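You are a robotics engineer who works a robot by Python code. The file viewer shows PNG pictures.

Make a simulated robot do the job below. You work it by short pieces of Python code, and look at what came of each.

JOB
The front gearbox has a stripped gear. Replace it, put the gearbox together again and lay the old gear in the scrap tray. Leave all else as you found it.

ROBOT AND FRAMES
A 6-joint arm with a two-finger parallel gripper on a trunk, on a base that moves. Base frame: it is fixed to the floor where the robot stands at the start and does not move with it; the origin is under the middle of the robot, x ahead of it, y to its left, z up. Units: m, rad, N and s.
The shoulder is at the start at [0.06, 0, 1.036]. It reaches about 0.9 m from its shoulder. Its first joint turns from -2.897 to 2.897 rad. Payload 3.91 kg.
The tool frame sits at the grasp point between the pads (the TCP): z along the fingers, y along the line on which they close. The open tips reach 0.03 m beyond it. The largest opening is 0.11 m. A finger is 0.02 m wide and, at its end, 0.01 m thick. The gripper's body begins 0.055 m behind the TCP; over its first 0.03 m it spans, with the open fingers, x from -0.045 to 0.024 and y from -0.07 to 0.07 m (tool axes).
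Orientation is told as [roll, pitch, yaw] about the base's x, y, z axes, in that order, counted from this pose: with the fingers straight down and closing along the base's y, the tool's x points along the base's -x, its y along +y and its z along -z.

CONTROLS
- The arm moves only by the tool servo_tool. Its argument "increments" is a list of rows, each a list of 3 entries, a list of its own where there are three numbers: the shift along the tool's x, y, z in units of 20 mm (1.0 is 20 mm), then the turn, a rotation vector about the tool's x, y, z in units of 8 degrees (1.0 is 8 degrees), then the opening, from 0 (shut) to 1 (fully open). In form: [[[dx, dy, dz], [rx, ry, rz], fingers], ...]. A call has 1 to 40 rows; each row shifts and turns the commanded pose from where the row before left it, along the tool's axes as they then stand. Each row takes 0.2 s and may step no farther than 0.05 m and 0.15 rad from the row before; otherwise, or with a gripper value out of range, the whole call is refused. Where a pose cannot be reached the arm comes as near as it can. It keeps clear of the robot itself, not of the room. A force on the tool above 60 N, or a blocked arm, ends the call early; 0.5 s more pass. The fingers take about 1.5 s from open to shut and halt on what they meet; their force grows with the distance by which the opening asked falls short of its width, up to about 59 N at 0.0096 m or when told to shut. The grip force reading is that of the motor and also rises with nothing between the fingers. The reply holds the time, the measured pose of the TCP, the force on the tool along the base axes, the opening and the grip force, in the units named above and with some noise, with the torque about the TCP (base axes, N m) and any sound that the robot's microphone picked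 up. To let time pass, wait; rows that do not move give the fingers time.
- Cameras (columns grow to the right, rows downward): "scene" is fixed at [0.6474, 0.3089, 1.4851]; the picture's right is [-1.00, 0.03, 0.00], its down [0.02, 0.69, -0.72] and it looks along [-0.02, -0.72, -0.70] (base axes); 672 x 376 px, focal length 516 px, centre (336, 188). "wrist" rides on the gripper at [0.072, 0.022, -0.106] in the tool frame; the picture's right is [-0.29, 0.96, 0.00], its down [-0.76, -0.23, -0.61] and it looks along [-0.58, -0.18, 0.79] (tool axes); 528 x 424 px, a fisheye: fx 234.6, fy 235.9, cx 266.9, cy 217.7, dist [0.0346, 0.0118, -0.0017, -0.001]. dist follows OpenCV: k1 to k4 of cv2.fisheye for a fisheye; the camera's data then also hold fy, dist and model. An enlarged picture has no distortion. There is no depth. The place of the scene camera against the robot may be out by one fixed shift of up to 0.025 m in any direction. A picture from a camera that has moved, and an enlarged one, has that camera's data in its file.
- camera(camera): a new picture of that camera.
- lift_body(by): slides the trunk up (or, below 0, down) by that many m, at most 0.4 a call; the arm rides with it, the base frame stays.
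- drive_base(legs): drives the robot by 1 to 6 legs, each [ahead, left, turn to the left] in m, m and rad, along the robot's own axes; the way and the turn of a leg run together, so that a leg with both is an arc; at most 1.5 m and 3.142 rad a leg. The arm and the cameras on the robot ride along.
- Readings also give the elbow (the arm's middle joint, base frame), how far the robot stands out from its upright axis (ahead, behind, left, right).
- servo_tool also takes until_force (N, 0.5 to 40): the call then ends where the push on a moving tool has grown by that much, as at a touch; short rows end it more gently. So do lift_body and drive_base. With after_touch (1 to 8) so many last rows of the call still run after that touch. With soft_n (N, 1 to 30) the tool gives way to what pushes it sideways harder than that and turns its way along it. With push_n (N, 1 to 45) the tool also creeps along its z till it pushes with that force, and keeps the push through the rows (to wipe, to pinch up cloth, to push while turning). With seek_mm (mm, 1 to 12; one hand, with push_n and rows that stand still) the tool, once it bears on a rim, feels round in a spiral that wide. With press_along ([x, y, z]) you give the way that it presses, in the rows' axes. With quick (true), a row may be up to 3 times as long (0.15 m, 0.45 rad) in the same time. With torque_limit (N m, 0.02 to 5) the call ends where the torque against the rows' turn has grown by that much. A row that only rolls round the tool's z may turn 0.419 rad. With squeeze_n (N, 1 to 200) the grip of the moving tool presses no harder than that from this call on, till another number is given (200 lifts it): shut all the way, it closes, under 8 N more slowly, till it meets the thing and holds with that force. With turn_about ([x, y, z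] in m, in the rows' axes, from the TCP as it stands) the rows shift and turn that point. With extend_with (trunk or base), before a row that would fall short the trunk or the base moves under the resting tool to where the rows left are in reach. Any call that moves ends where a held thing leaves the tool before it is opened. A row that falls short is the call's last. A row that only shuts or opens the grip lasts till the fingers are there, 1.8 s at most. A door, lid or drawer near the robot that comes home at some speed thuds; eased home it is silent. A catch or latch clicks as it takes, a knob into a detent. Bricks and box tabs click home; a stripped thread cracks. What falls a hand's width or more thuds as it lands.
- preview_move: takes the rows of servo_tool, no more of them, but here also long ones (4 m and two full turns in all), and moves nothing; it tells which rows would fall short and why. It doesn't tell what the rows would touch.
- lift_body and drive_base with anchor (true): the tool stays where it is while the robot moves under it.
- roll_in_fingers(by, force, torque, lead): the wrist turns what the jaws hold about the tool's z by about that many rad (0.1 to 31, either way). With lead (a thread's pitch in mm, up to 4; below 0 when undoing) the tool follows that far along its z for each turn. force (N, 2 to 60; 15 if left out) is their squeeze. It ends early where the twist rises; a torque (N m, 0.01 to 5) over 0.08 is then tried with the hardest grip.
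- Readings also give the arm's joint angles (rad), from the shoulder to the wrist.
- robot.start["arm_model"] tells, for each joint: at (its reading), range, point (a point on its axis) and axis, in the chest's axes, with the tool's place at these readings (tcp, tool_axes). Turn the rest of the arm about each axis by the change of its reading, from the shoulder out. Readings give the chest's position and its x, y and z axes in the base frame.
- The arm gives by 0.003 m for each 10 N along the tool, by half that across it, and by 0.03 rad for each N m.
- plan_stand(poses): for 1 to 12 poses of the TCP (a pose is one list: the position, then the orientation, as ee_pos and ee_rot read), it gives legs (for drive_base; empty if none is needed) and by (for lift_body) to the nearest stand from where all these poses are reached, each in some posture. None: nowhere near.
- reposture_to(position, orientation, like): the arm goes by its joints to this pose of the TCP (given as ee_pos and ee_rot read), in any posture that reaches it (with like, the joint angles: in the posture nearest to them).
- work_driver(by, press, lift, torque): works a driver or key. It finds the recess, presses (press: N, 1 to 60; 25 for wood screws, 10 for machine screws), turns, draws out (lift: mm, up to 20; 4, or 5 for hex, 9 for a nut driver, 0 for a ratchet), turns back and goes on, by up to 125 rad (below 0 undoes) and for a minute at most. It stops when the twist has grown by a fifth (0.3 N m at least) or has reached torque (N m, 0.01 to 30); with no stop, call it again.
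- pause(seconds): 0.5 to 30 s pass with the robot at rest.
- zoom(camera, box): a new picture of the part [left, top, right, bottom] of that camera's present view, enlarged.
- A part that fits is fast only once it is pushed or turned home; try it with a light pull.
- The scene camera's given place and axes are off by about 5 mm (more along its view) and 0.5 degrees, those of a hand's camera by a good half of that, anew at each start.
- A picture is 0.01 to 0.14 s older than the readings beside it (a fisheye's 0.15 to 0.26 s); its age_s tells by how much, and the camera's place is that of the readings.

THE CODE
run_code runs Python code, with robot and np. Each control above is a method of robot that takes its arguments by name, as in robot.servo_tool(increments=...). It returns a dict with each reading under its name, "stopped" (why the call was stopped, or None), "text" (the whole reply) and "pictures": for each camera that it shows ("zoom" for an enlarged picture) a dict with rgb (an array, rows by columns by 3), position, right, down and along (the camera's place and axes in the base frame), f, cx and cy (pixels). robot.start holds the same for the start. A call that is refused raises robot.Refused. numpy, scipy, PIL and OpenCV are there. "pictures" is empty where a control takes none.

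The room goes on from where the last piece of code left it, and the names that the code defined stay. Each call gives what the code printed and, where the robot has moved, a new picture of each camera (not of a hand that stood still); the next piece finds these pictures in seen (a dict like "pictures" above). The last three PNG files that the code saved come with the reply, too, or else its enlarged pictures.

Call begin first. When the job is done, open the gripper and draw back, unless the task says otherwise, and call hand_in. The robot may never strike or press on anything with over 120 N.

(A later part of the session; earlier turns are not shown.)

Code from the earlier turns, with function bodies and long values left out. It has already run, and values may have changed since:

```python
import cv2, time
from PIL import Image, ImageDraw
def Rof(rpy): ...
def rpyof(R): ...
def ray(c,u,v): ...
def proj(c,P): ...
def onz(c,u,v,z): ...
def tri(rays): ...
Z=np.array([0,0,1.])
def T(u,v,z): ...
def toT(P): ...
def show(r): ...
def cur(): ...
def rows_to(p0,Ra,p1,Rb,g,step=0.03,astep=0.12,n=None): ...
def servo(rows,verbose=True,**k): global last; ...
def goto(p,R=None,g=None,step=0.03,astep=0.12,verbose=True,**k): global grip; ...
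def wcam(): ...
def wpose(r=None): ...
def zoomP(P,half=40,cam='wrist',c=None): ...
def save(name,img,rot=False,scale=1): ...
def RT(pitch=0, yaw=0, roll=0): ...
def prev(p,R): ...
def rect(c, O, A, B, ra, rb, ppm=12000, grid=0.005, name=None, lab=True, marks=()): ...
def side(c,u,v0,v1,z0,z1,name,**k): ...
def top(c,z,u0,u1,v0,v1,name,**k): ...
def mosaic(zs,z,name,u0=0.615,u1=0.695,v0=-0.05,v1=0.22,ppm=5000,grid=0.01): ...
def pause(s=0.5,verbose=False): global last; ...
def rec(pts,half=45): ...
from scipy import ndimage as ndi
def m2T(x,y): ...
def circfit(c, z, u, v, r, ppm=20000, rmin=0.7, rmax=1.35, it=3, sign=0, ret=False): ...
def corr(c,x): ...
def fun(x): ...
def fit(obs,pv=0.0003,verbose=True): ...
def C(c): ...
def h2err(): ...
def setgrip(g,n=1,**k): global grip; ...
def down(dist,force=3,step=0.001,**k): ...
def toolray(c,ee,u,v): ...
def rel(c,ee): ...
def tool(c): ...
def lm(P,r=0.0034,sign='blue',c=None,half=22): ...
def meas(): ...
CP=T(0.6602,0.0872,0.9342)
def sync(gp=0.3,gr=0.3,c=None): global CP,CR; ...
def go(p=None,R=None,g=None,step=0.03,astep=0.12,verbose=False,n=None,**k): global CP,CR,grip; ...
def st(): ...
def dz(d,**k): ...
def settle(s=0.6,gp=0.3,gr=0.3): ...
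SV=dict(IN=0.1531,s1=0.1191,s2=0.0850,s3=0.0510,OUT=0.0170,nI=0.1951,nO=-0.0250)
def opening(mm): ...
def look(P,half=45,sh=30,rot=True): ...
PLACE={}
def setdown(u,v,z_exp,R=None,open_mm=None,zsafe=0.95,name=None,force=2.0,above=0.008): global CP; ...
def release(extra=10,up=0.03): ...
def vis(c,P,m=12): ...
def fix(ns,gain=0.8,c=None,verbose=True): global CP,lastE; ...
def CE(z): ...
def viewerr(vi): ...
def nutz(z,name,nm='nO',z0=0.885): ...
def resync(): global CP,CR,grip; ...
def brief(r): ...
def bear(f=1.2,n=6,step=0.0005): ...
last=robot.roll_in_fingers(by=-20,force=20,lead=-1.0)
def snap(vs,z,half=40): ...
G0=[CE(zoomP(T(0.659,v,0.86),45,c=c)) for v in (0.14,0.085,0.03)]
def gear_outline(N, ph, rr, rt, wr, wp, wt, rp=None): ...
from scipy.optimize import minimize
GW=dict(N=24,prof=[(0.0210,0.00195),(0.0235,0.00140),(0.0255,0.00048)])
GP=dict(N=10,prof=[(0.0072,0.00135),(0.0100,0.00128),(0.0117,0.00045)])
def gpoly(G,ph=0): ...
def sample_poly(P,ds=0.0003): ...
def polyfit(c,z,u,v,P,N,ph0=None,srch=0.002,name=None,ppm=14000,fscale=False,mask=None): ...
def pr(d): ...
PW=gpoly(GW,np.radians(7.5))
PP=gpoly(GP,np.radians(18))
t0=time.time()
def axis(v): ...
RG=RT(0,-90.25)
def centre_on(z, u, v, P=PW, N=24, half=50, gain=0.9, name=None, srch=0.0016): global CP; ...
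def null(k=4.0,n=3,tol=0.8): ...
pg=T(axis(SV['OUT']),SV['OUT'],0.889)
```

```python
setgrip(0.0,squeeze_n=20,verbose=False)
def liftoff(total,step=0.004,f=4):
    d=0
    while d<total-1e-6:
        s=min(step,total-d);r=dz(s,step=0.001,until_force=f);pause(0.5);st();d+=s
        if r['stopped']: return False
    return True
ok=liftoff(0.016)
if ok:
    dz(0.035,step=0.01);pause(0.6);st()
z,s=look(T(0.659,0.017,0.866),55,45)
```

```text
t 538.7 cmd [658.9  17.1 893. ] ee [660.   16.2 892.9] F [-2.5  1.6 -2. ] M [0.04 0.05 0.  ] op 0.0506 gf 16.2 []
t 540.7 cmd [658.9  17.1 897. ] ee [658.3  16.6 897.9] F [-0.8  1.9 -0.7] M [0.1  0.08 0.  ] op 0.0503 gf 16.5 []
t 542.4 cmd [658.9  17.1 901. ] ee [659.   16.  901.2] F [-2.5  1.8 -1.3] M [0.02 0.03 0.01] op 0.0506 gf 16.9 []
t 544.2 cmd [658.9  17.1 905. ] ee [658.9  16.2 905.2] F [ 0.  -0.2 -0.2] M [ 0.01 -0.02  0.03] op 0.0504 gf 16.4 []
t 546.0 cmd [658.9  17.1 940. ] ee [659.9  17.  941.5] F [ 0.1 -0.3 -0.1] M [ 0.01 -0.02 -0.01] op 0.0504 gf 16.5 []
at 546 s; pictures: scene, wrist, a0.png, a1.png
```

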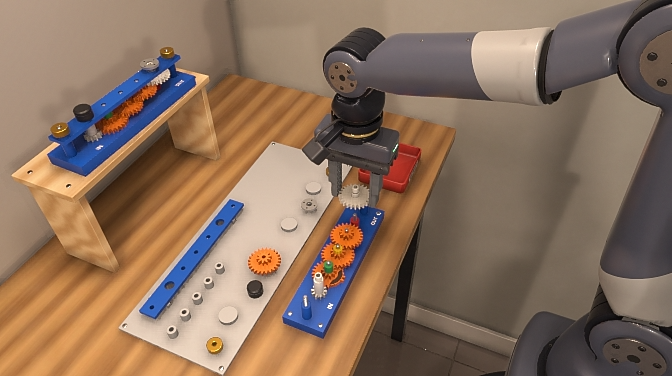

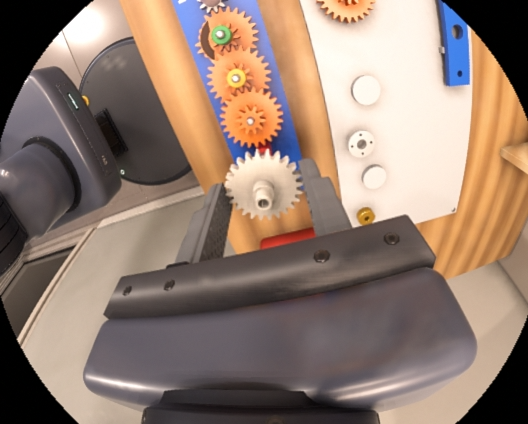

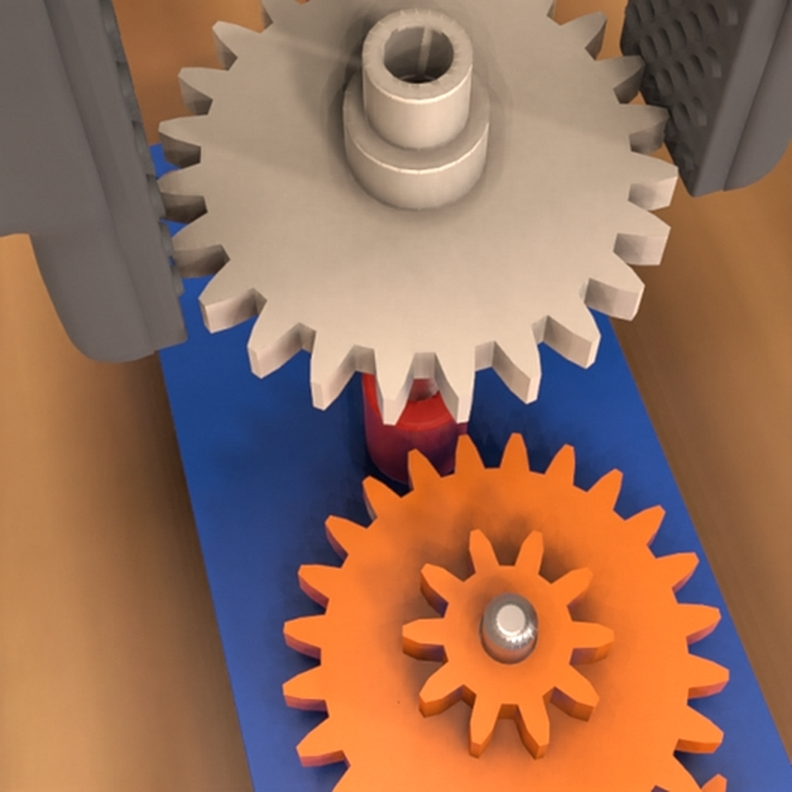

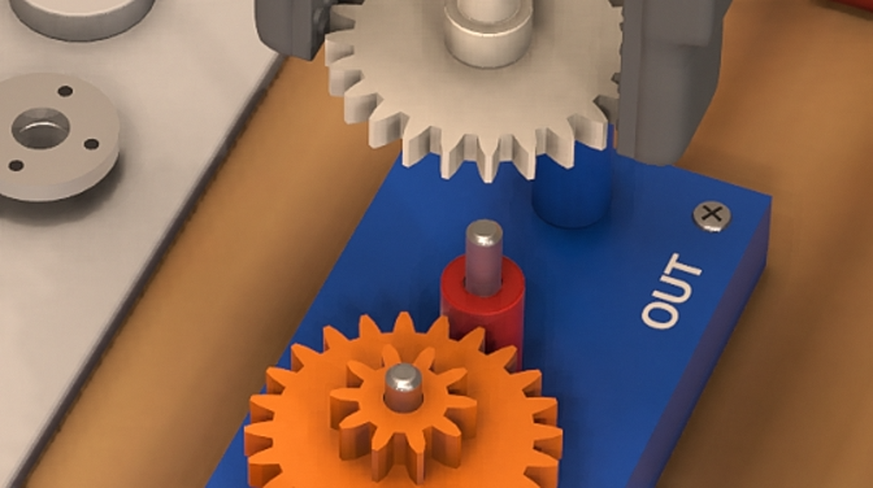

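```python
def park(name,u,v,zexp,R=RG,extra=10):
    setdown(u,v,zexp,R,name=name,force=2.5,above=0.005,zsafe=0.94)
    print(bear());st();PLACE[name]['p']=CP.copy()
    release(extra,0.025)
park('white',0.765,-0.050,0.862)
c=wcam();z=C(zoomP(T(0.765,-0.05,0.84),50,c=c));pr(polyfit(z,0.8395,0.765,-0.05,PW,24,name='a2.png',fscale=True,srch=0.003))
go(np.r_[CP[:2],0.94],step=0.02)
pg=T(axis(SV['s3']),SV['s3'],0.882)
go(pg+Z*0.058,RG,g=opening(62));settle(0.5,0.2,0.4)
go(pg+Z*0.02,RG,step=0.01);pause(0.6)
centre_on(0.8595,axis(SV['s3']),SV['s3'])
go(pg,RG,step=0.005,until_force=4);pause(0.6);st()
centre_on(0.8595,axis(SV['s3']),SV['s3']);go(pg);pause(0.5)
setgrip(0.0,squeeze_n=18,verbose=False);pause(0.8);st();null()
z,s=look(T(0.659,0.051,0.86),55,40)
```

```text
t 551.5 cmd [765. -50. 867.] ee [765.9 -50.3 868.2] F [-0.  -0.1 -0.1] M [-0.03  0.03 -0.02] op 0.0504 gf 16.4 []
t 554.2 cmd [765.  -50.  862.5] ee [765.3 -51.7 862.5] F [-0.3  0.2 -1. ] M [-0.01  0.02 -0.02] op 0.0504 gf 16.7 ["stopped in row 11: the force on the tool changed by as much as was asked; the commanded pose now lies on the row's line, as far along as the tool got"]
t 554.8 cmd [765.  -50.  862.5] ee [765.3 -51.8 862.6] F [-0.1 -0.4 -0.3] M [ 0.   -0.01  0.  ] op 0.0504 gf 16.4 []
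True
t 555.8 cmd [765. -50. 862.] ee [766.2 -49.9 862.9] F [-0.1  0.4  1.6] M [0.02 0.02 0.02] op 0.0504 gf 16.2 []
t 556.9 cmd [765. -50. 862.] ee [764.7 -51.5 861.9] F [-0.4  0.2 -0.3] M [ 0.01 -0.02 -0.02] op 0.0603 gf 0.1 []
{'u': 765.328, 'v': -51.089, 'ph': -0.382, 'sc': 1.012, 'q': 0.888}
{'u': 660.581, 'v': 51.725, 'ph': -0.393, 'sc': 1.0, 'q': 0.88}
fix [ 0.54 -0.62  0.03]
t 565.6 cmd [659.3  51.  882. ] ee [659.9  51.  880.7] F [-0.  -0.2 -0.2] M [ 0.    0.01 -0.01] op 0.0626 gf 0.0 []
{'u': 659.711, 'v': 51.355, 'ph': -0.235, 'sc': 1.0, 'q': 0.858}
fix [ 0.34 -0.62  0.01]
t 568.9 cmd [659.3  51.  882. ] ee [658.9  50.8 881.8] F [-2.1  1.2  0.9] M [ 0.03  0.06 -0.01] op 0.0506 gf 14.3 []
t 569.9 cmd [658.7  51.3 882. ] ee [659.6  50.2 881.6] F [0.  0.5 1.4] M [ 0.03 -0.01  0.01] op 0.0506 gf 14.2 []
at 570 s; pictures: scene, wrist, a2.png, a0.png, a1.png
```

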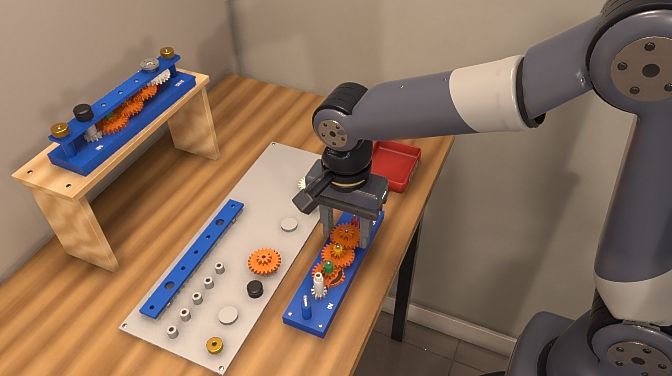

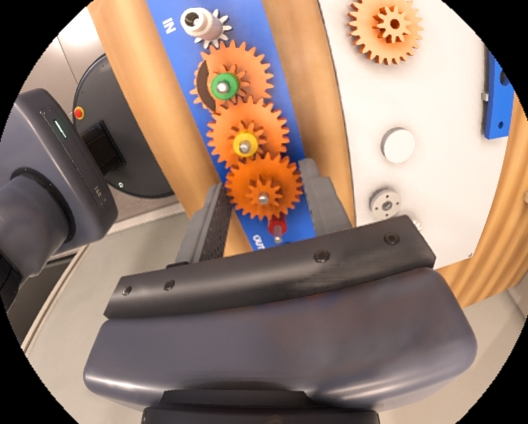

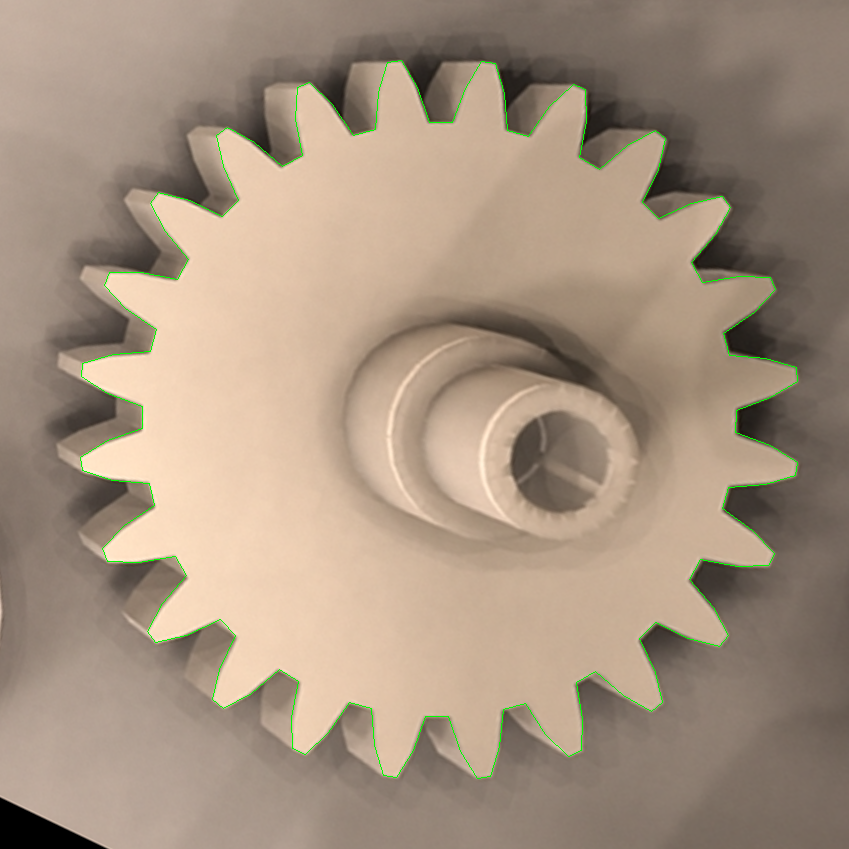

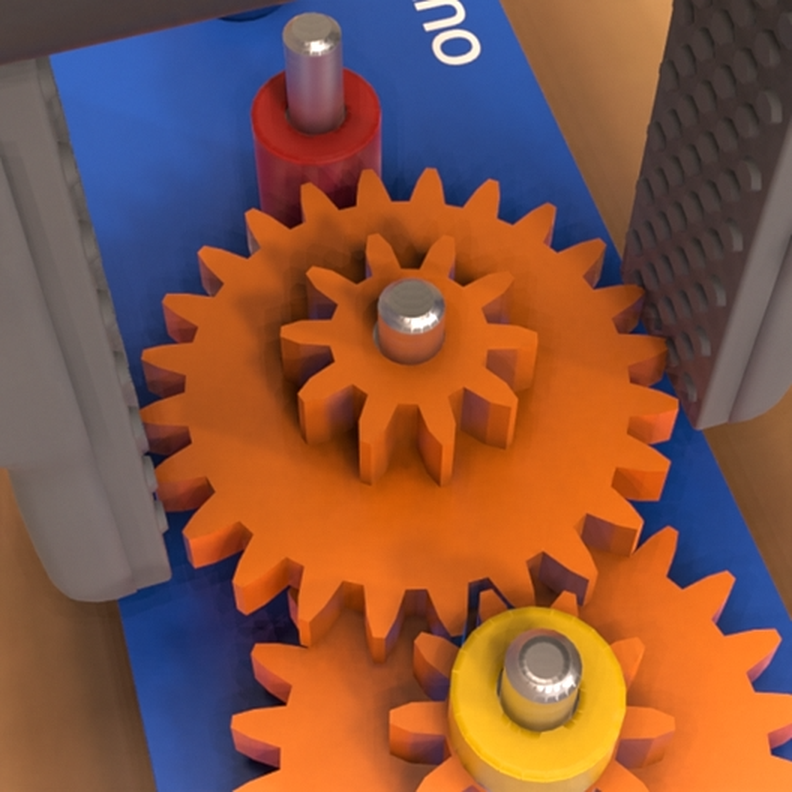

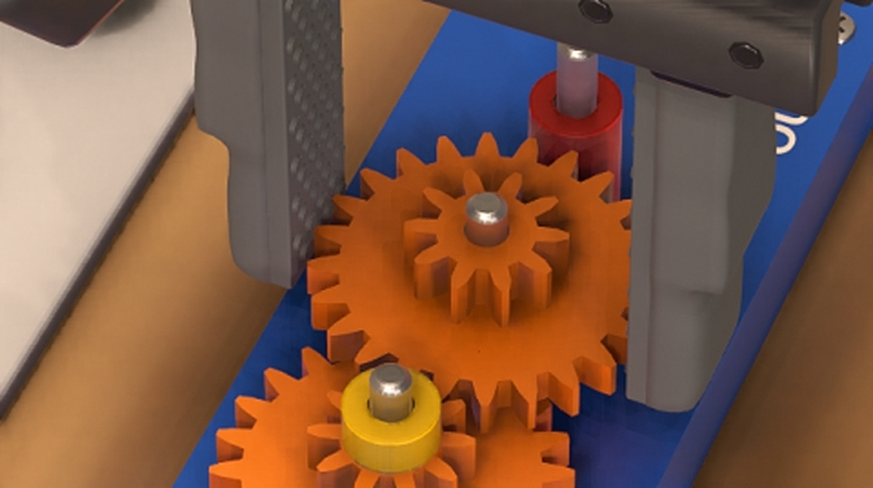

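```python
ok=liftoff(0.024,f=5)
if ok:
    dz(0.034,step=0.01);pause(0.6);st()
    z,s=look(T(0.659,0.051,0.866),55,45)
    park('g3',0.765,0.043,0.862)
    c=wcam();z=C(zoomP(T(0.765,0.043,0.84),50,c=c));pr(polyfit(z,0.8405,0.765,0.043,PW,24,name='a2.png',fscale=True,srch=0.003))
```

```text
t 571.7 cmd [658.7  51.3 886. ] ee [659.5  51.2 885.3] F [-1.8 -1.2 -0.8] M [-0.07  0.05  0.01] op 0.0506 gf 13.9 []
t 573.5 cmd [658.7  51.3 890. ] ee [659.4  52.3 890.1] F [-1.9 -1.2 -0.7] M [-0.02  0.05  0.02] op 0.0506 gf 13.7 []
t 575.4 cmd [658.7  51.3 894. ] ee [659.5  51.2 893.9] F [-1.5 -1.7 -1.4] M [-0.02  0.04  0.  ] op 0.0506 gf 14.3 []
t 577.2 cmd [658.7  51.3 898. ] ee [658.9  50.4 896.4] F [-2.2  0.1 -0.7] M [-0.02 -0.01  0.04] op 0.0506 gf 13.9 []
t 579.0 cmd [658.7  51.3 902. ] ee [658.9  52.3 901.9] F [ 0.4  0.  -0.3] M [0.   0.   0.04] op 0.0506 gf 14.4 []
t 580.8 cmd [658.7  51.3 906. ] ee [659.3  52.1 906.3] F [-0.3  0.2 -0.1] M [-0.04 -0.02 -0.02] op 0.0506 gf 14.5 []
t 582.6 cmd [658.7  51.3 940. ] ee [660.4  50.8 940. ] F [-0.1 -0.1 -0.1] M [-0.02 -0.04 -0.01] op 0.0506 gf 13.9 []
t 587.4 cmd [765.  43. 867.] ee [766.8  42.9 867.8] F [ 0.4 -0.1 -0. ] M [-0.04 -0.02  0.  ] op 0.0506 gf 13.9 []
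t 589.6 cmd [765.   43.  864.5] ee [766.8  41.8 864.5] F [ 0.3 -0.5 -0.9] M [-0.02  0.    0.01] op 0.0506 gf 13.9 ["stopped in row 9: the force on the tool changed by as much as was asked; the commanded pose now lies on the row's line, as far along as the tool got"]
t 590.1 cmd [765.   43.  864.5] ee [766.9  41.8 864.6] F [-0.6 -0.  -0.6] M [-0.04  0.01 -0.03] op 0.0506 gf 14.2 []
True
t 591.9 cmd [765.   43.  863.5] ee [766.1  42.6 863. ] F [ 0.1 -0.4  1.3] M [ 0.    0.04 -0.01] op 0.0506 gf 14.4 []
t 593.1 cmd [765.   43.  863.5] ee [766.5  41.3 862.6] F [0.2 0.3 0.1] M [-0.01  0.04  0.01] op 0.0606 gf 0.1 []
{'u': 766.735, 'v': 41.555, 'ph': -0.374, 'sc': 1.004, 'q': 0.785}
at 595 s; pictures: scene, wrist, a0.png, a1.png, a2.png
```

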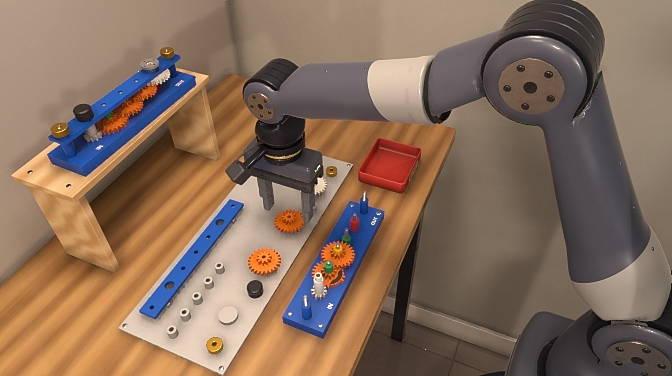

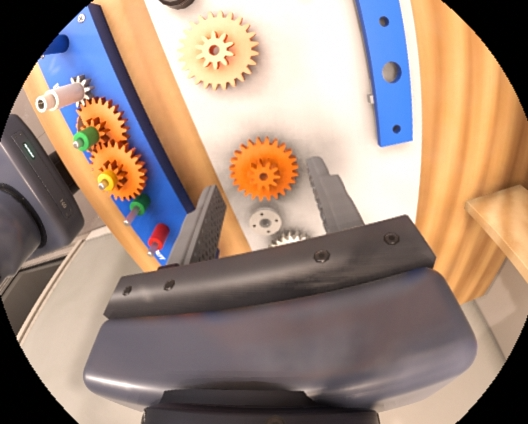

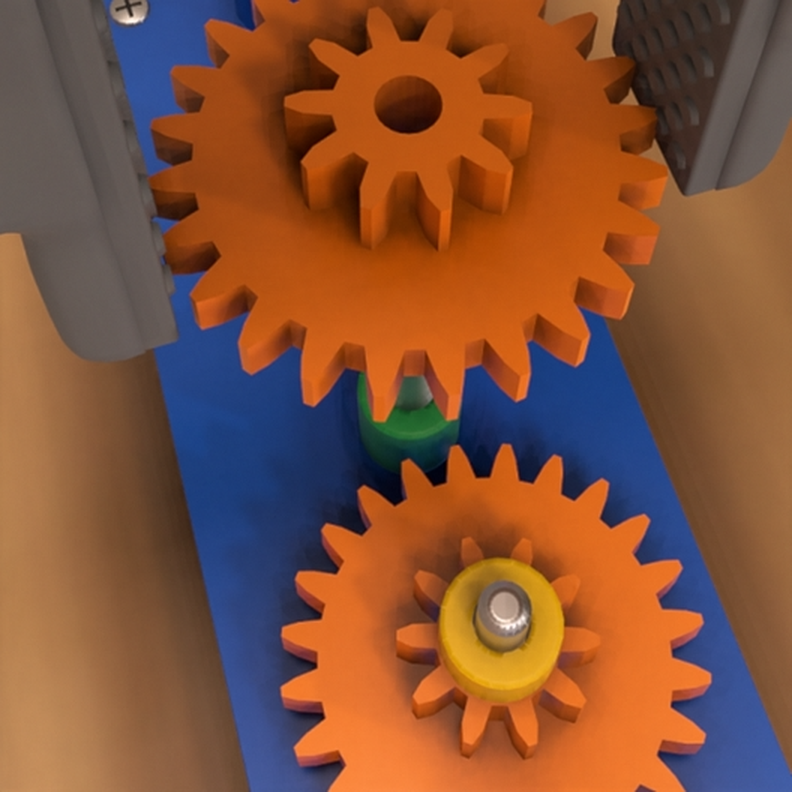

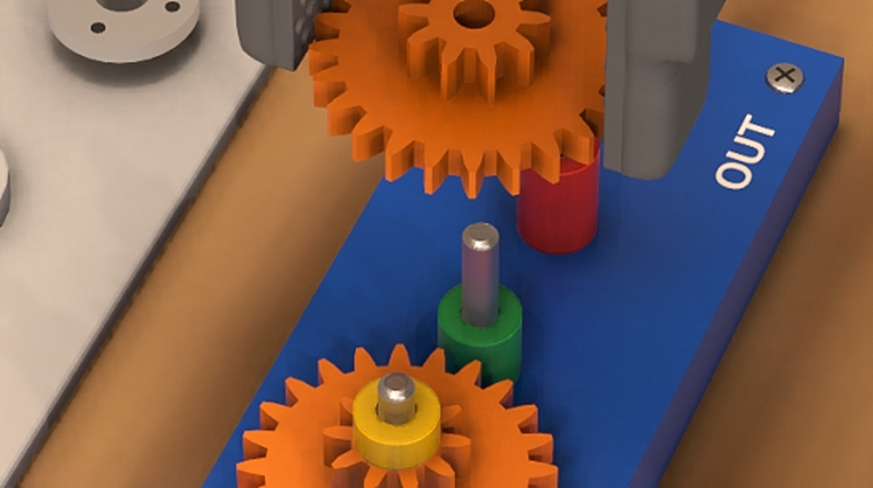

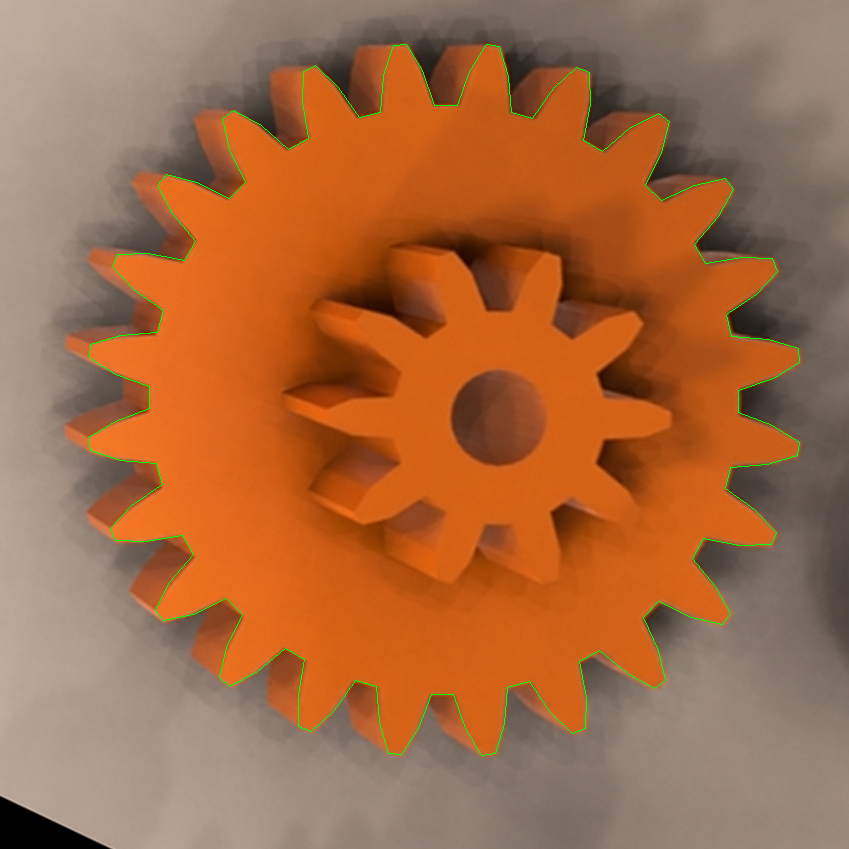

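```python
go(np.r_[CP[:2],0.94],step=0.02)
pg=T(axis(SV['s2']),SV['s2'],0.892)
go(pg+Z*0.048,RG,g=opening(26));settle(0.5,0.2,0.4)
go(pg+Z*0.02,RG,step=0.01);pause(0.6)
centre_on(0.8525,axis(SV['s2']),SV['s2'])
go(pg,RG,step=0.005,until_force=4);pause(0.6);st()
centre_on(0.8525,axis(SV['s2']),SV['s2']);go(pg);pause(0.5)
setgrip(0.0,squeeze_n=12,verbose=False);pause(0.8);st();null()
z,s=look(T(0.659,0.085,0.865),35,30);YS0=z
ok=liftoff(0.016,f=4)
if ok: dz(0.032,step=0.01);pause(0.6);st()
z=zoomP(CP-Z*0.03,45);save('a2.png',z['rgb'],rot=True,scale=1.3)
```

```text
{'u': 659.814, 'v': 86.348, 'ph': -0.279, 'sc': 1.0, 'q': 0.721}
fix [-0.14  0.45 -0.37]
t 601.9 cmd [659.4  85.  892. ] ee [659.2  84.5 891.8] F [ 0.3 -0.3  0.3] M [-0.    0.03 -0.03] op 0.0256 gf 0.0 []
{'u': 658.86, 'v': 85.702, 'ph': -0.406, 'sc': 1.0, 'q': 0.576}
fix [ 0.03 -0.79 -0.7 ]
t 605.1 cmd [659.4  85.  892. ] ee [659.6  84.3 891.7] F [-0.5 -0.5  0.1] M [-0.02  0.    0.02] op 0.0134 gf 10.8 []
t 606.9 cmd [659.4  85.  896. ] ee [660.7  83.9 895.2] F [-0.2  1.8 -0.4] M [ 0.05 -0.01 -0.01] op 0.0134 gf 11.7 []
t 608.7 cmd [659.4  85.  900. ] ee [659.5  84.2 899.5] F [ 0.   0.  -0.2] M [-0.01 -0.    0.02] op 0.0134 gf 11.3 []
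t 610.6 cmd [659.4  85.  904. ] ee [658.6  84.  902.5] F [-0.1 -0.3  0.1] M [-0.01  0.02 -0.01] op 0.0134 gf 11.5 []
t 612.3 cmd [659.4  85.  908. ] ee [659.6  84.3 907.1] F [-0.  -0.5 -0.3] M [-0.01  0.02  0.  ] op 0.0134 gf 11.5 []
t 614.1 cmd [659.4  85.  940. ] ee [659.6  83.4 939.8] F [-0.3 -0.3 -0.1] M [-0.01 -0.    0.03] op 0.0134 gf 11.4 []
at 614 s; pictures: scene, wrist, a0.png, a1.png, a2.png
```

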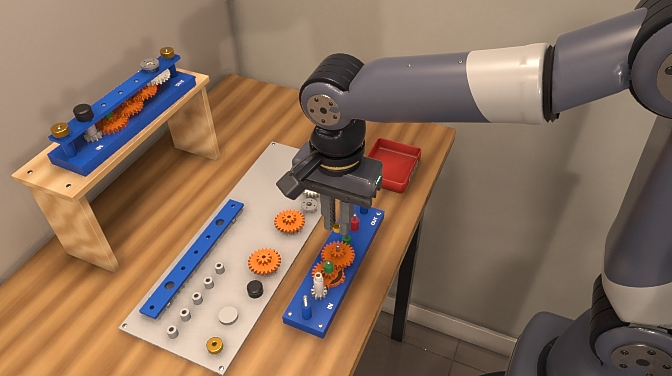

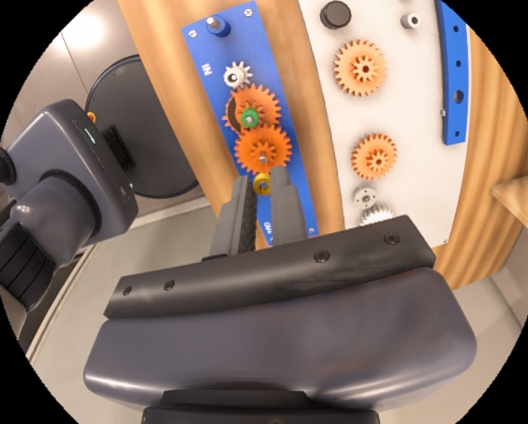

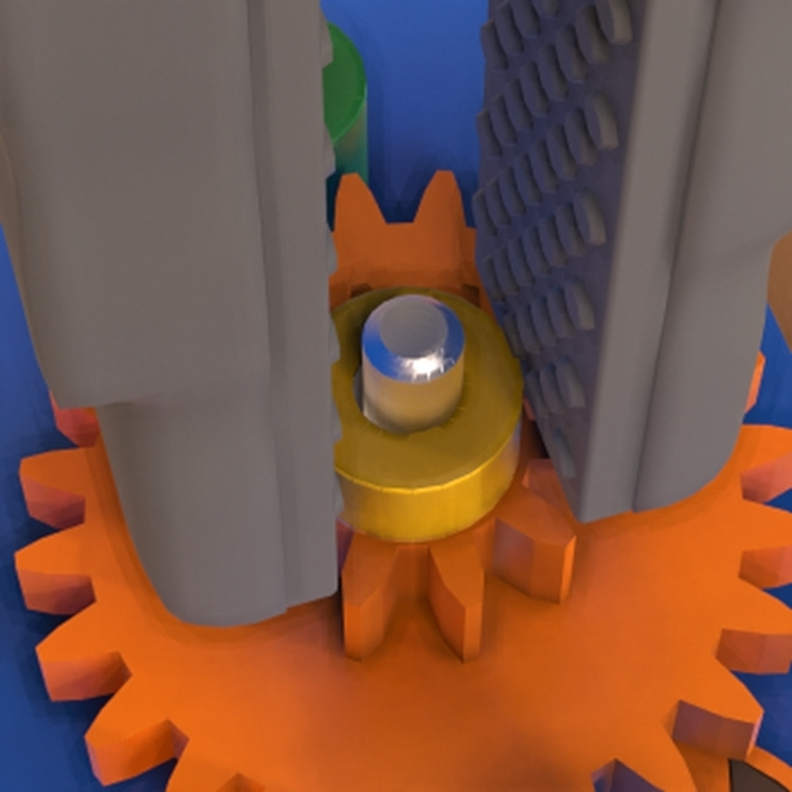

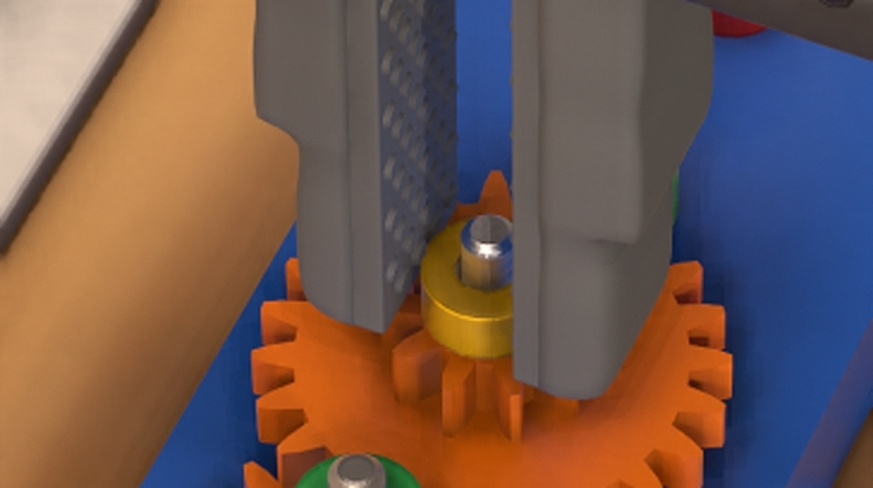

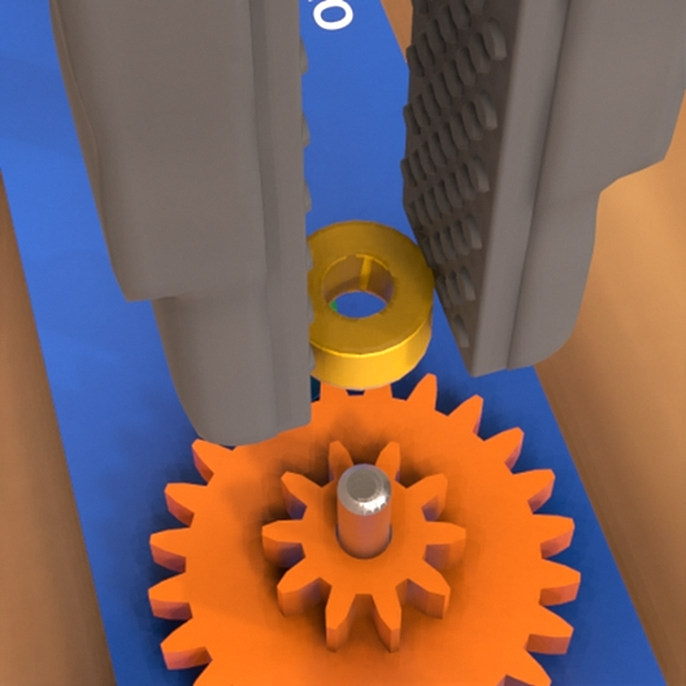

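```python
park('yellow',0.750,0.0865,0.859)
z=zoomP(T(0.75,0.0865,0.832),35);save('a2.png',z['rgb'],rot=True,scale=1.3)
go(np.r_[CP[:2],0.94],step=0.02)
pg=T(axis(SV['s1']),SV['s1'],0.8865)
go(T(axis(SV['s1']),SV['s1'],0.94),RG,g=opening(26));settle(0.5,0.2,0.4)
go(pg+Z*0.022,RG,step=0.01);pause(0.6)
fix(['sSW','sNW'])
go(pg,RG,step=0.005,until_force=4);pause(0.6);st()
centre_on(0.8455,axis(SV['s1']),SV['s1']);go(pg);pause(0.5)
setgrip(0.0,squeeze_n=12,verbose=False);pause(0.8);st();null()
z,s=look(T(0.659,0.119,0.865),35,30);GS0=z
```

```text
t 618.8 cmd [750.   86.5 864. ] ee [750.1  86.  864.6] F [-0.2 -0.2 -0.1] M [-0.04 -0.02 -0.04] op 0.0134 gf 11.4 []
t 621.4 cmd [750.   86.5 859.3] ee [750.3  85.4 859.3] F [ 0.1 -0.2 -0.4] M [-0.04  0.01  0.03] op 0.0134 gf 11.8 ["stopped in row 10: the force on the tool changed by as much as was asked; the commanded pose now lies on the row's line, as far along as the tool got"]
t 621.9 cmd [750.   86.5 859.3] ee [750.3  85.4 859.4] F [0.2 0.2 0.2] M [ 0.02 -0.    0.02] op 0.0134 gf 11.0 []
True
t 622.8 cmd [750.   86.5 858.8] ee [750.2  85.4 859.1] F [ 0.3 -0.   1.2] M [-0.02 -0.01 -0.03] op 0.0134 gf 11.5 []
t 623.9 cmd [750.   86.5 858.8] ee [751.3  86.8 857.7] F [ 0.1  0.4 -0.5] M [0.   0.   0.02] op 0.0234 gf 0.1 []
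 sSW[-0.34  1.14] sNW[-0.5   0.48]X fix [-1.44 -0.95 -0.34]
t 632.1 cmd [659.5 119.1 886.5] ee [659.7 120.5 886.8] F [ 0.2 -0.1  0. ] M [-0.03 -0.03  0.  ] op 0.026 gf 0.1 []
{'u': 659.971, 'v': 119.132, 'ph': 0.322, 'sc': 1.0, 'q': 0.326}
fix [-0.11  1.33  0.15]
t 635.4 cmd [659.5 119.1 886.5] ee [660.5 119.  886.8] F [ 0.2 -0.3  1.2] M [ 0.01 -0.06  0.02] op 0.0135 gf 14.1 []
at 635 s; pictures: scene, wrist, a2.png, a0.png, a1.png
```

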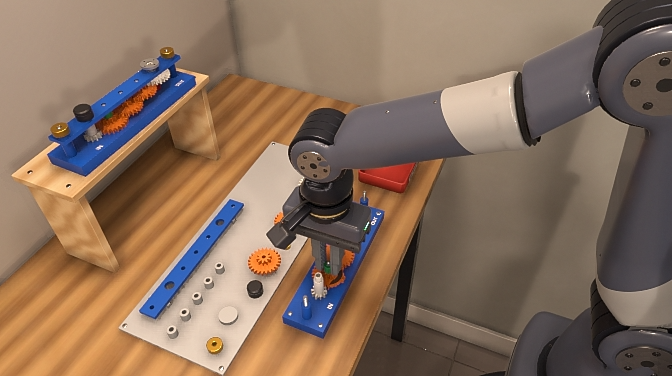

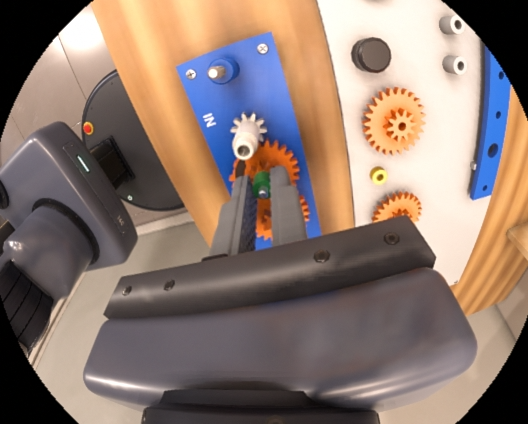

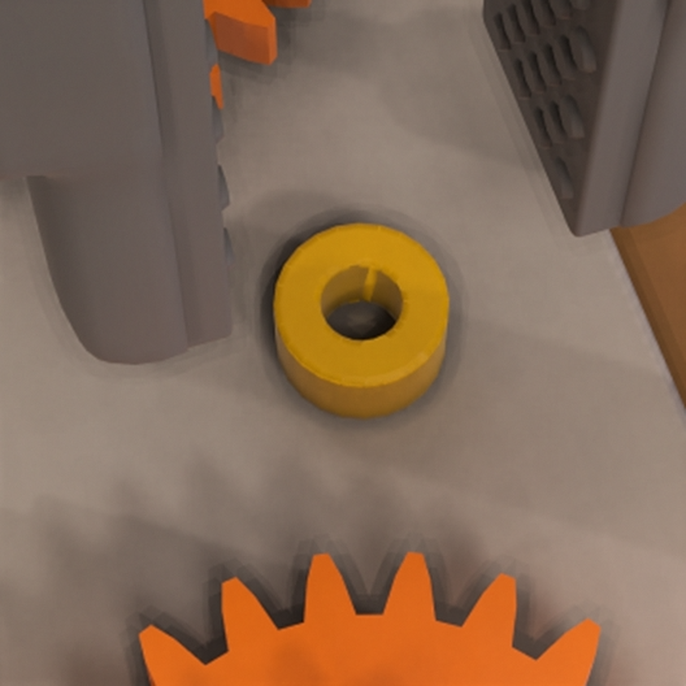

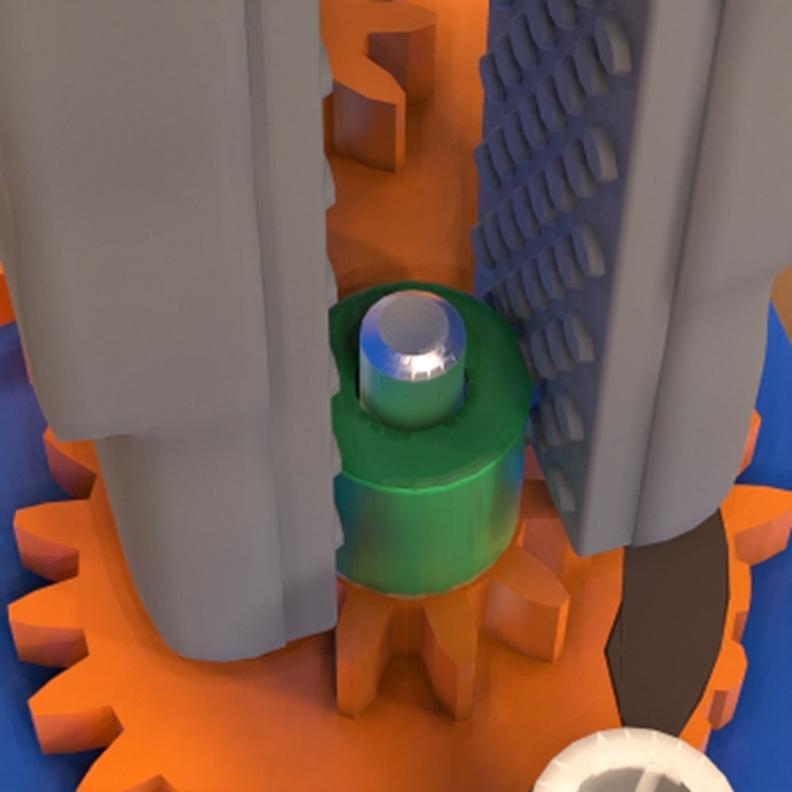

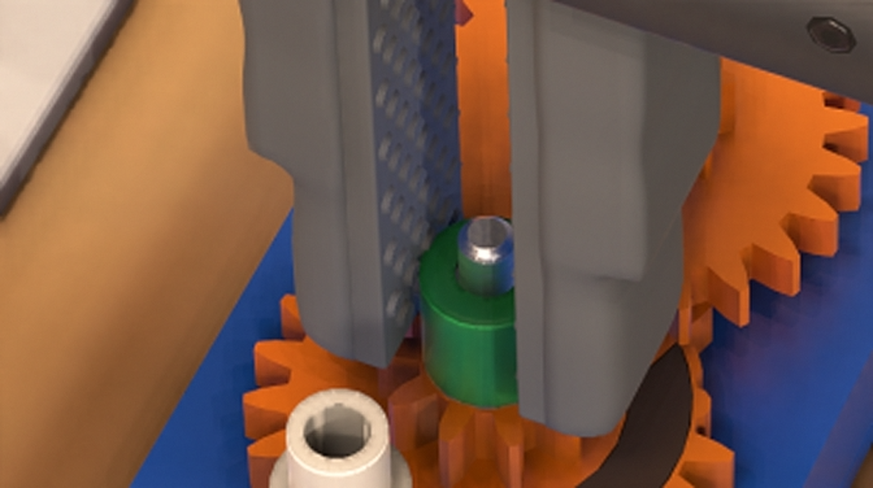

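```python
ok=liftoff(0.024,step=0.006,f=4)
assert ok
dz(0.03,step=0.01);pause(0.5)
park('green',0.822,-0.005,0.8605)
z=zoomP(T(0.822,-0.005,0.836),35);save('a2.png',z['rgb'],rot=True,scale=1.3)
go(np.r_[CP[:2],0.94],step=0.02)
pg=T(axis(SV['s2']),SV['s2'],0.8755)
go(T(axis(SV['s2']),SV['s2'],0.94),RG,g=opening(62));settle(0.5,0.2,0.4)
go(pg+Z*0.025,RG,step=0.01);pause(0.6)
centre_on(0.8525,axis(SV['s2']),SV['s2'])
go(pg,RG,step=0.005,until_force=4);pause(0.6);st()
centre_on(0.8525,axis(SV['s2']),SV['s2']);go(pg);pause(0.5)
setgrip(0.0,squeeze_n=18,verbose=False);pause(0.8);st();null()
z,s=look(T(0.659,0.085,0.853),55,40)
```

```text
t 637.6 cmd [659.5 119.1 892.5] ee [660.6 119.  892.6] F [-2.1 -1.4 -1.1] M [-0.07  0.05 -0.03] op 0.0135 gf 13.9 []
t 639.6 cmd [659.5 119.1 898.5] ee [659.4 118.8 897.8] F [ 0.2  0.3 -0.3] M [-0.    0.01  0.01] op 0.0135 gf 14.5 []
t 641.8 cmd [659.5 119.1 904.5] ee [660.1 117.7 904.9] F [-0.8  0.6 -0.4] M [ 0.04  0.05 -0.03] op 0.0135 gf 14.3 []
t 644.0 cmd [659.5 119.1 910.5] ee [661.6 118.4 912.3] F [-0.5  0.1  0.2] M [-0.   -0.02  0.03] op 0.0135 gf 13.9 []
t 652.0 cmd [822.   -5.  865.5] ee [823.4  -4.6 866. ] F [-0.   0.2 -0.6] M [0.01 0.02 0.02] op 0.0135 gf 14.0 []
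t 654.4 cmd [822.   -5.  860.1] ee [822.   -6.2 860.1] F [-0.  -0.7  0. ] M [ 0.    0.01 -0.02] op 0.0135 gf 14.4 ["stopped in row 10: the force on the tool changed by as much as was asked; the commanded pose now lies on the row's line, as far along as the tool got"]
t 654.9 cmd [822.   -5.  860.1] ee [822.1  -6.1 860.1] F [ 0.1 -0.4  0. ] M [ 0.04  0.02 -0.01] op 0.0135 gf 14.3 []
True
t 656.0 cmd [822.   -5.  859.6] ee [822.1  -6.1 860. ] F [-0.2 -0.1  2.1] M [ 0.04 -0.01 -0.03] op 0.0135 gf 14.5 []
t 657.0 cmd [822.   -5.  859.6] ee [823.6  -5.9 860.4] F [ 0.3  0.1 -0.2] M [0.01 0.   0.02] op 0.0232 gf 0.1 []
{'u': 659.055, 'v': 85.104, 'ph': -0.358, 'sc': 1.0, 'q': 0.888}
fix [0.78 0.43 0.36]
t 666.7 cmd [659.4  85.  875.5] ee [659.2  83.4 875.5] F [ 0. -0.  0.] M [0.02 0.01 0.  ] op 0.062 gf 0.1 []
{'u': 658.925, 'v': 86.345, 'ph': -0.276, 'sc': 1.0, 'q': 0.835}
fix [ 0.28 -0.83 -0.39]
t 669.7 cmd [659.4  85.  875.5] ee [660.4  84.9 876.3] F [ 0.4 -0.1  1. ] M [0. 0. 0.] op 0.0505 gf 14.1 []
at 670 s; pictures: scene, wrist, a2.png, a0.png, a1.png
```

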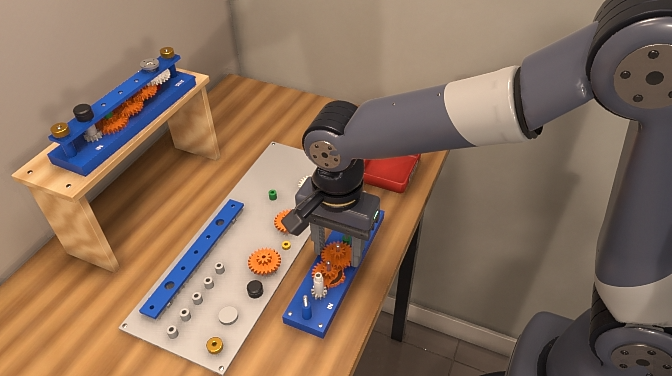

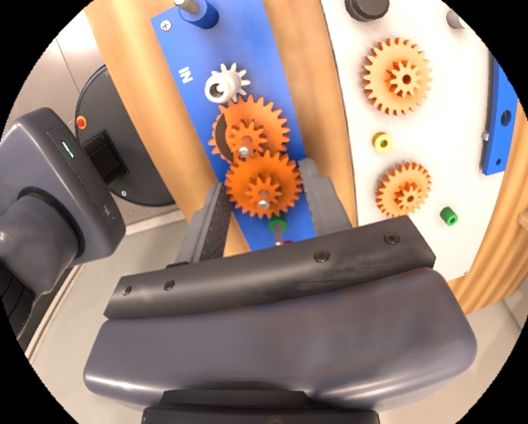

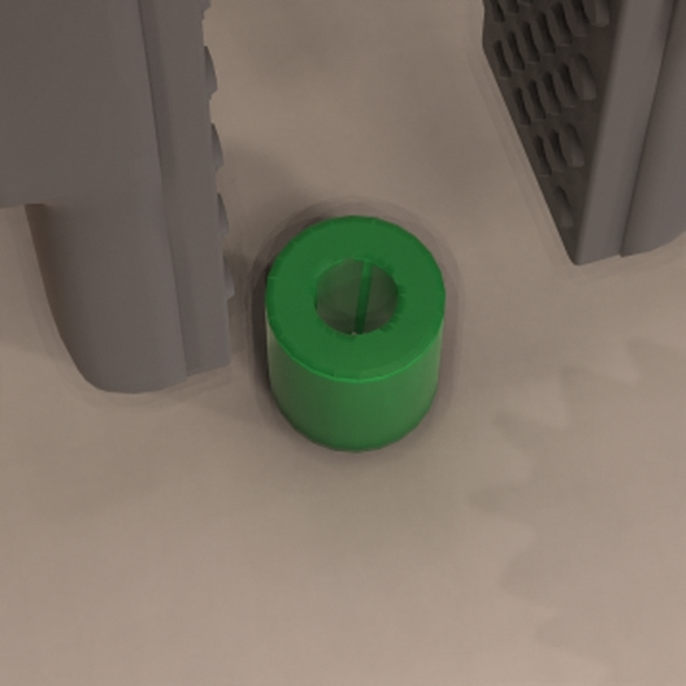

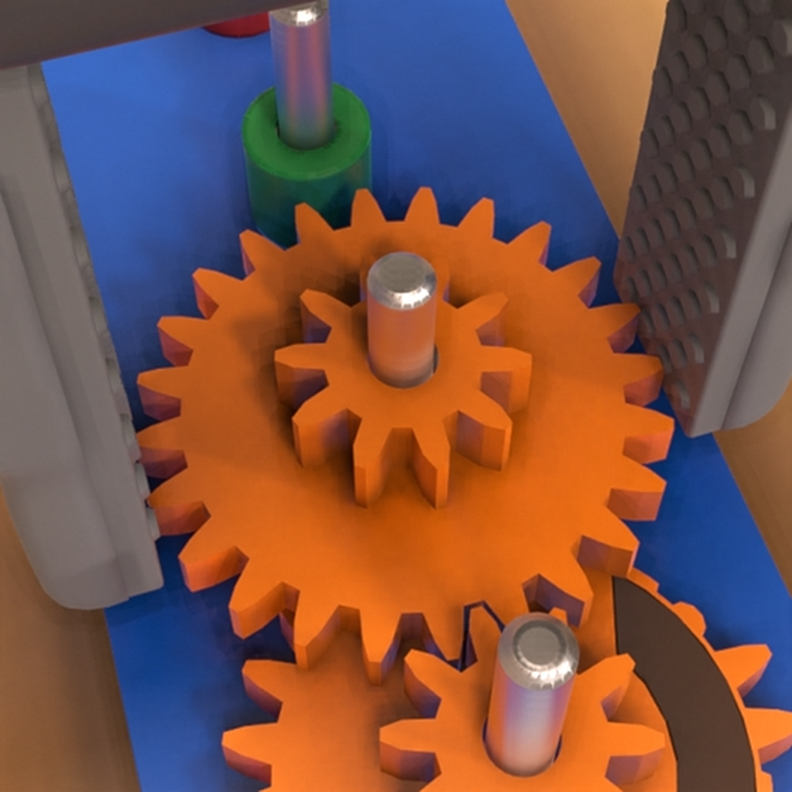

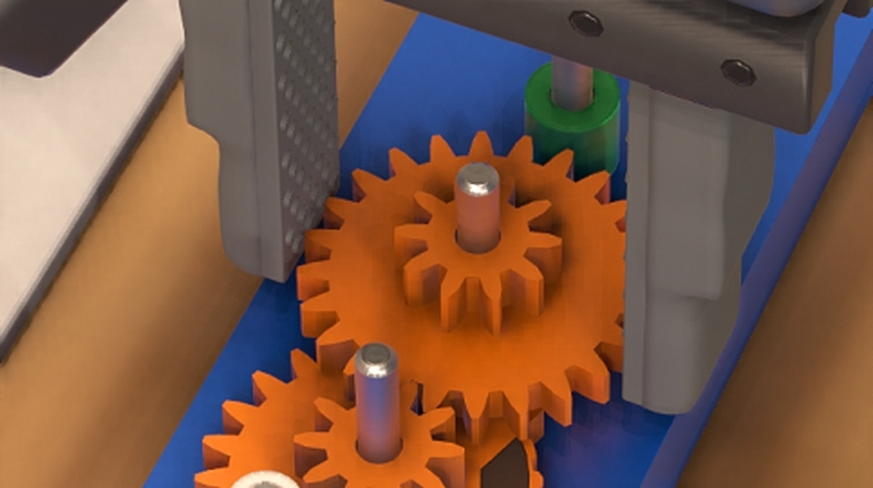

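```python
ok=liftoff(0.030,step=0.005,f=5)
assert ok
dz(0.034,step=0.01);pause(0.5)
s=zoomP(T(0.659,0.085,0.85),45,cam='scene');save('a2.png',s['rgb'],scale=1.3)
park('g2',0.766,0.233,0.8635)
c=wcam();z=C(zoomP(T(0.766,0.233,0.84),50,c=c));pr(polyfit(z,0.8405,0.766,0.233,PW,24,fscale=True,srch=0.003))
go(np.r_[CP[:2],0.94],step=0.02)
pg=T(axis(SV['s1']),SV['s1'],0.877)
go(T(axis(SV['s1']),SV['s1'],0.94),RG,g=opening(34));settle(0.5,0.2,0.4)
go(pg+Z*0.03,RG,step=0.01);pause(0.6)
centre_on(0.8535,axis(SV['s1']),SV['s1'],PP,10,half=35)
go(pg,RG,step=0.005,until_force=4);pause(0.6);st()
centre_on(0.8535,axis(SV['s1']),SV['s1'],PP,10,half=35);go(pg);pause(0.5)
setgrip(0.0,squeeze_n=18,verbose=False);pause(0.8);st();null()
z,s=look(T(0.659,0.119,0.85),55,40)
```

```text
t 671.7 cmd [659.4  85.  880.5] ee [658.2  85.4 880.4] F [ 1.  -0.7 -0.4] M [-0.03 -0.03  0.  ] op 0.0505 gf 14.6 []
t 673.7 cmd [659.4  85.  885.5] ee [658.2  84.5 885.3] F [ 1.5 -0.2 -0.7] M [-0.01 -0.02  0.03] op 0.0505 gf 13.6 []
t 675.5 cmd [659.4  85.  890.5] ee [658.8  85.2 889.6] F [ 0.1 -0.4 -0.5] M [-0.   -0.02  0.01] op 0.0505 gf 14.4 []
t 677.5 cmd [659.4  85.  895.5] ee [658.7  85.8 894. ] F [-0.  -0.7 -0.6] M [-0.03 -0.01  0.  ] op 0.0505 gf 14.1 []
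t 679.3 cmd [659.4  85.  900.5] ee [659.3  85.6 898. ] F [ 0.1 -0.1 -0.7] M [ 0.01  0.04 -0.02] op 0.0505 gf 14.1 []
t 681.3 cmd [659.4  85.  905.5] ee [658.7  84.7 906.7] F [ 0.2 -0.1 -0.3] M [-0.04 -0.03  0.  ] op 0.0505 gf 13.5 []
t 689.1 cmd [766.  233.  868.5] ee [767.1 233.3 869.5] F [ 0.1  0.2 -0.1] M [ 0.04 -0.01 -0.04] op 0.0505 gf 13.6 []
t 691.3 cmd [766.  233.  863.7] ee [765.3 232.5 863.7] F [-0.2  0.  -0.5] M [-0.   -0.01 -0.03] op 0.0505 gf 13.5 ["stopped in row 8: the force on the tool changed by as much as was asked; the commanded pose now lies on the row's line, as far along as the tool got"]
t 691.8 cmd [766.  233.  863.7] ee [765.3 232.5 863.8] F [ 0.3  0.  -0.2] M [-0.01  0.    0.02] op 0.0505 gf 13.8 []
True
t 692.6 cmd [766.  233.  863.2] ee [765.3 232.6 863.7] F [ 0.3 -0.4  2. ] M [ 0.01 -0.07 -0.02] op 0.0505 gf 14.3 []
t 693.7 cmd [766.  233.  863.2] ee [765.7 232.4 863.4] F [ 0.5  0.4 -0. ] M [ 0.    0.   -0.01] op 0.0606 gf 0.1 []
{'u': 765.446, 'v': 232.792, 'ph': -0.379, 'sc': 0.994, 'q': 0.767}
{'u': 659.742, 'v': 119.031, 'ph': -0.171, 'sc': 1.0, 'q': 0.761}
fix [-2.32 -0.57  0.54]
t 702.8 cmd [659.5 119.1 877. ] ee [661.8 118.1 876.2] F [0.  0.1 0. ] M [-0.02 -0.03 -0.01] op 0.0346 gf 0.1 []
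{'u': 659.238, 'v': 119.262, 'ph': -0.225, 'sc': 1.0, 'q': 0.769}
fix [ 1.58 -0.91 -0.14]
t 706.9 cmd [659.5 119.1 877. ] ee [660.  119.9 876.3] F [-1.4 -0.9  1.1] M [ 0.01 -0.    0.01] op 0.0217 gf 16.3 []
t 707.7 cmd [659.2 118.9 877. ] ee [660.4 118.4 876.6] F [ 0.5 -0.3  1.3] M [0.01 0.04 0.02] op 0.0217 gf 16.0 []
at 708 s; pictures: scene, wrist, a2.png, a0.png, a1.png
```

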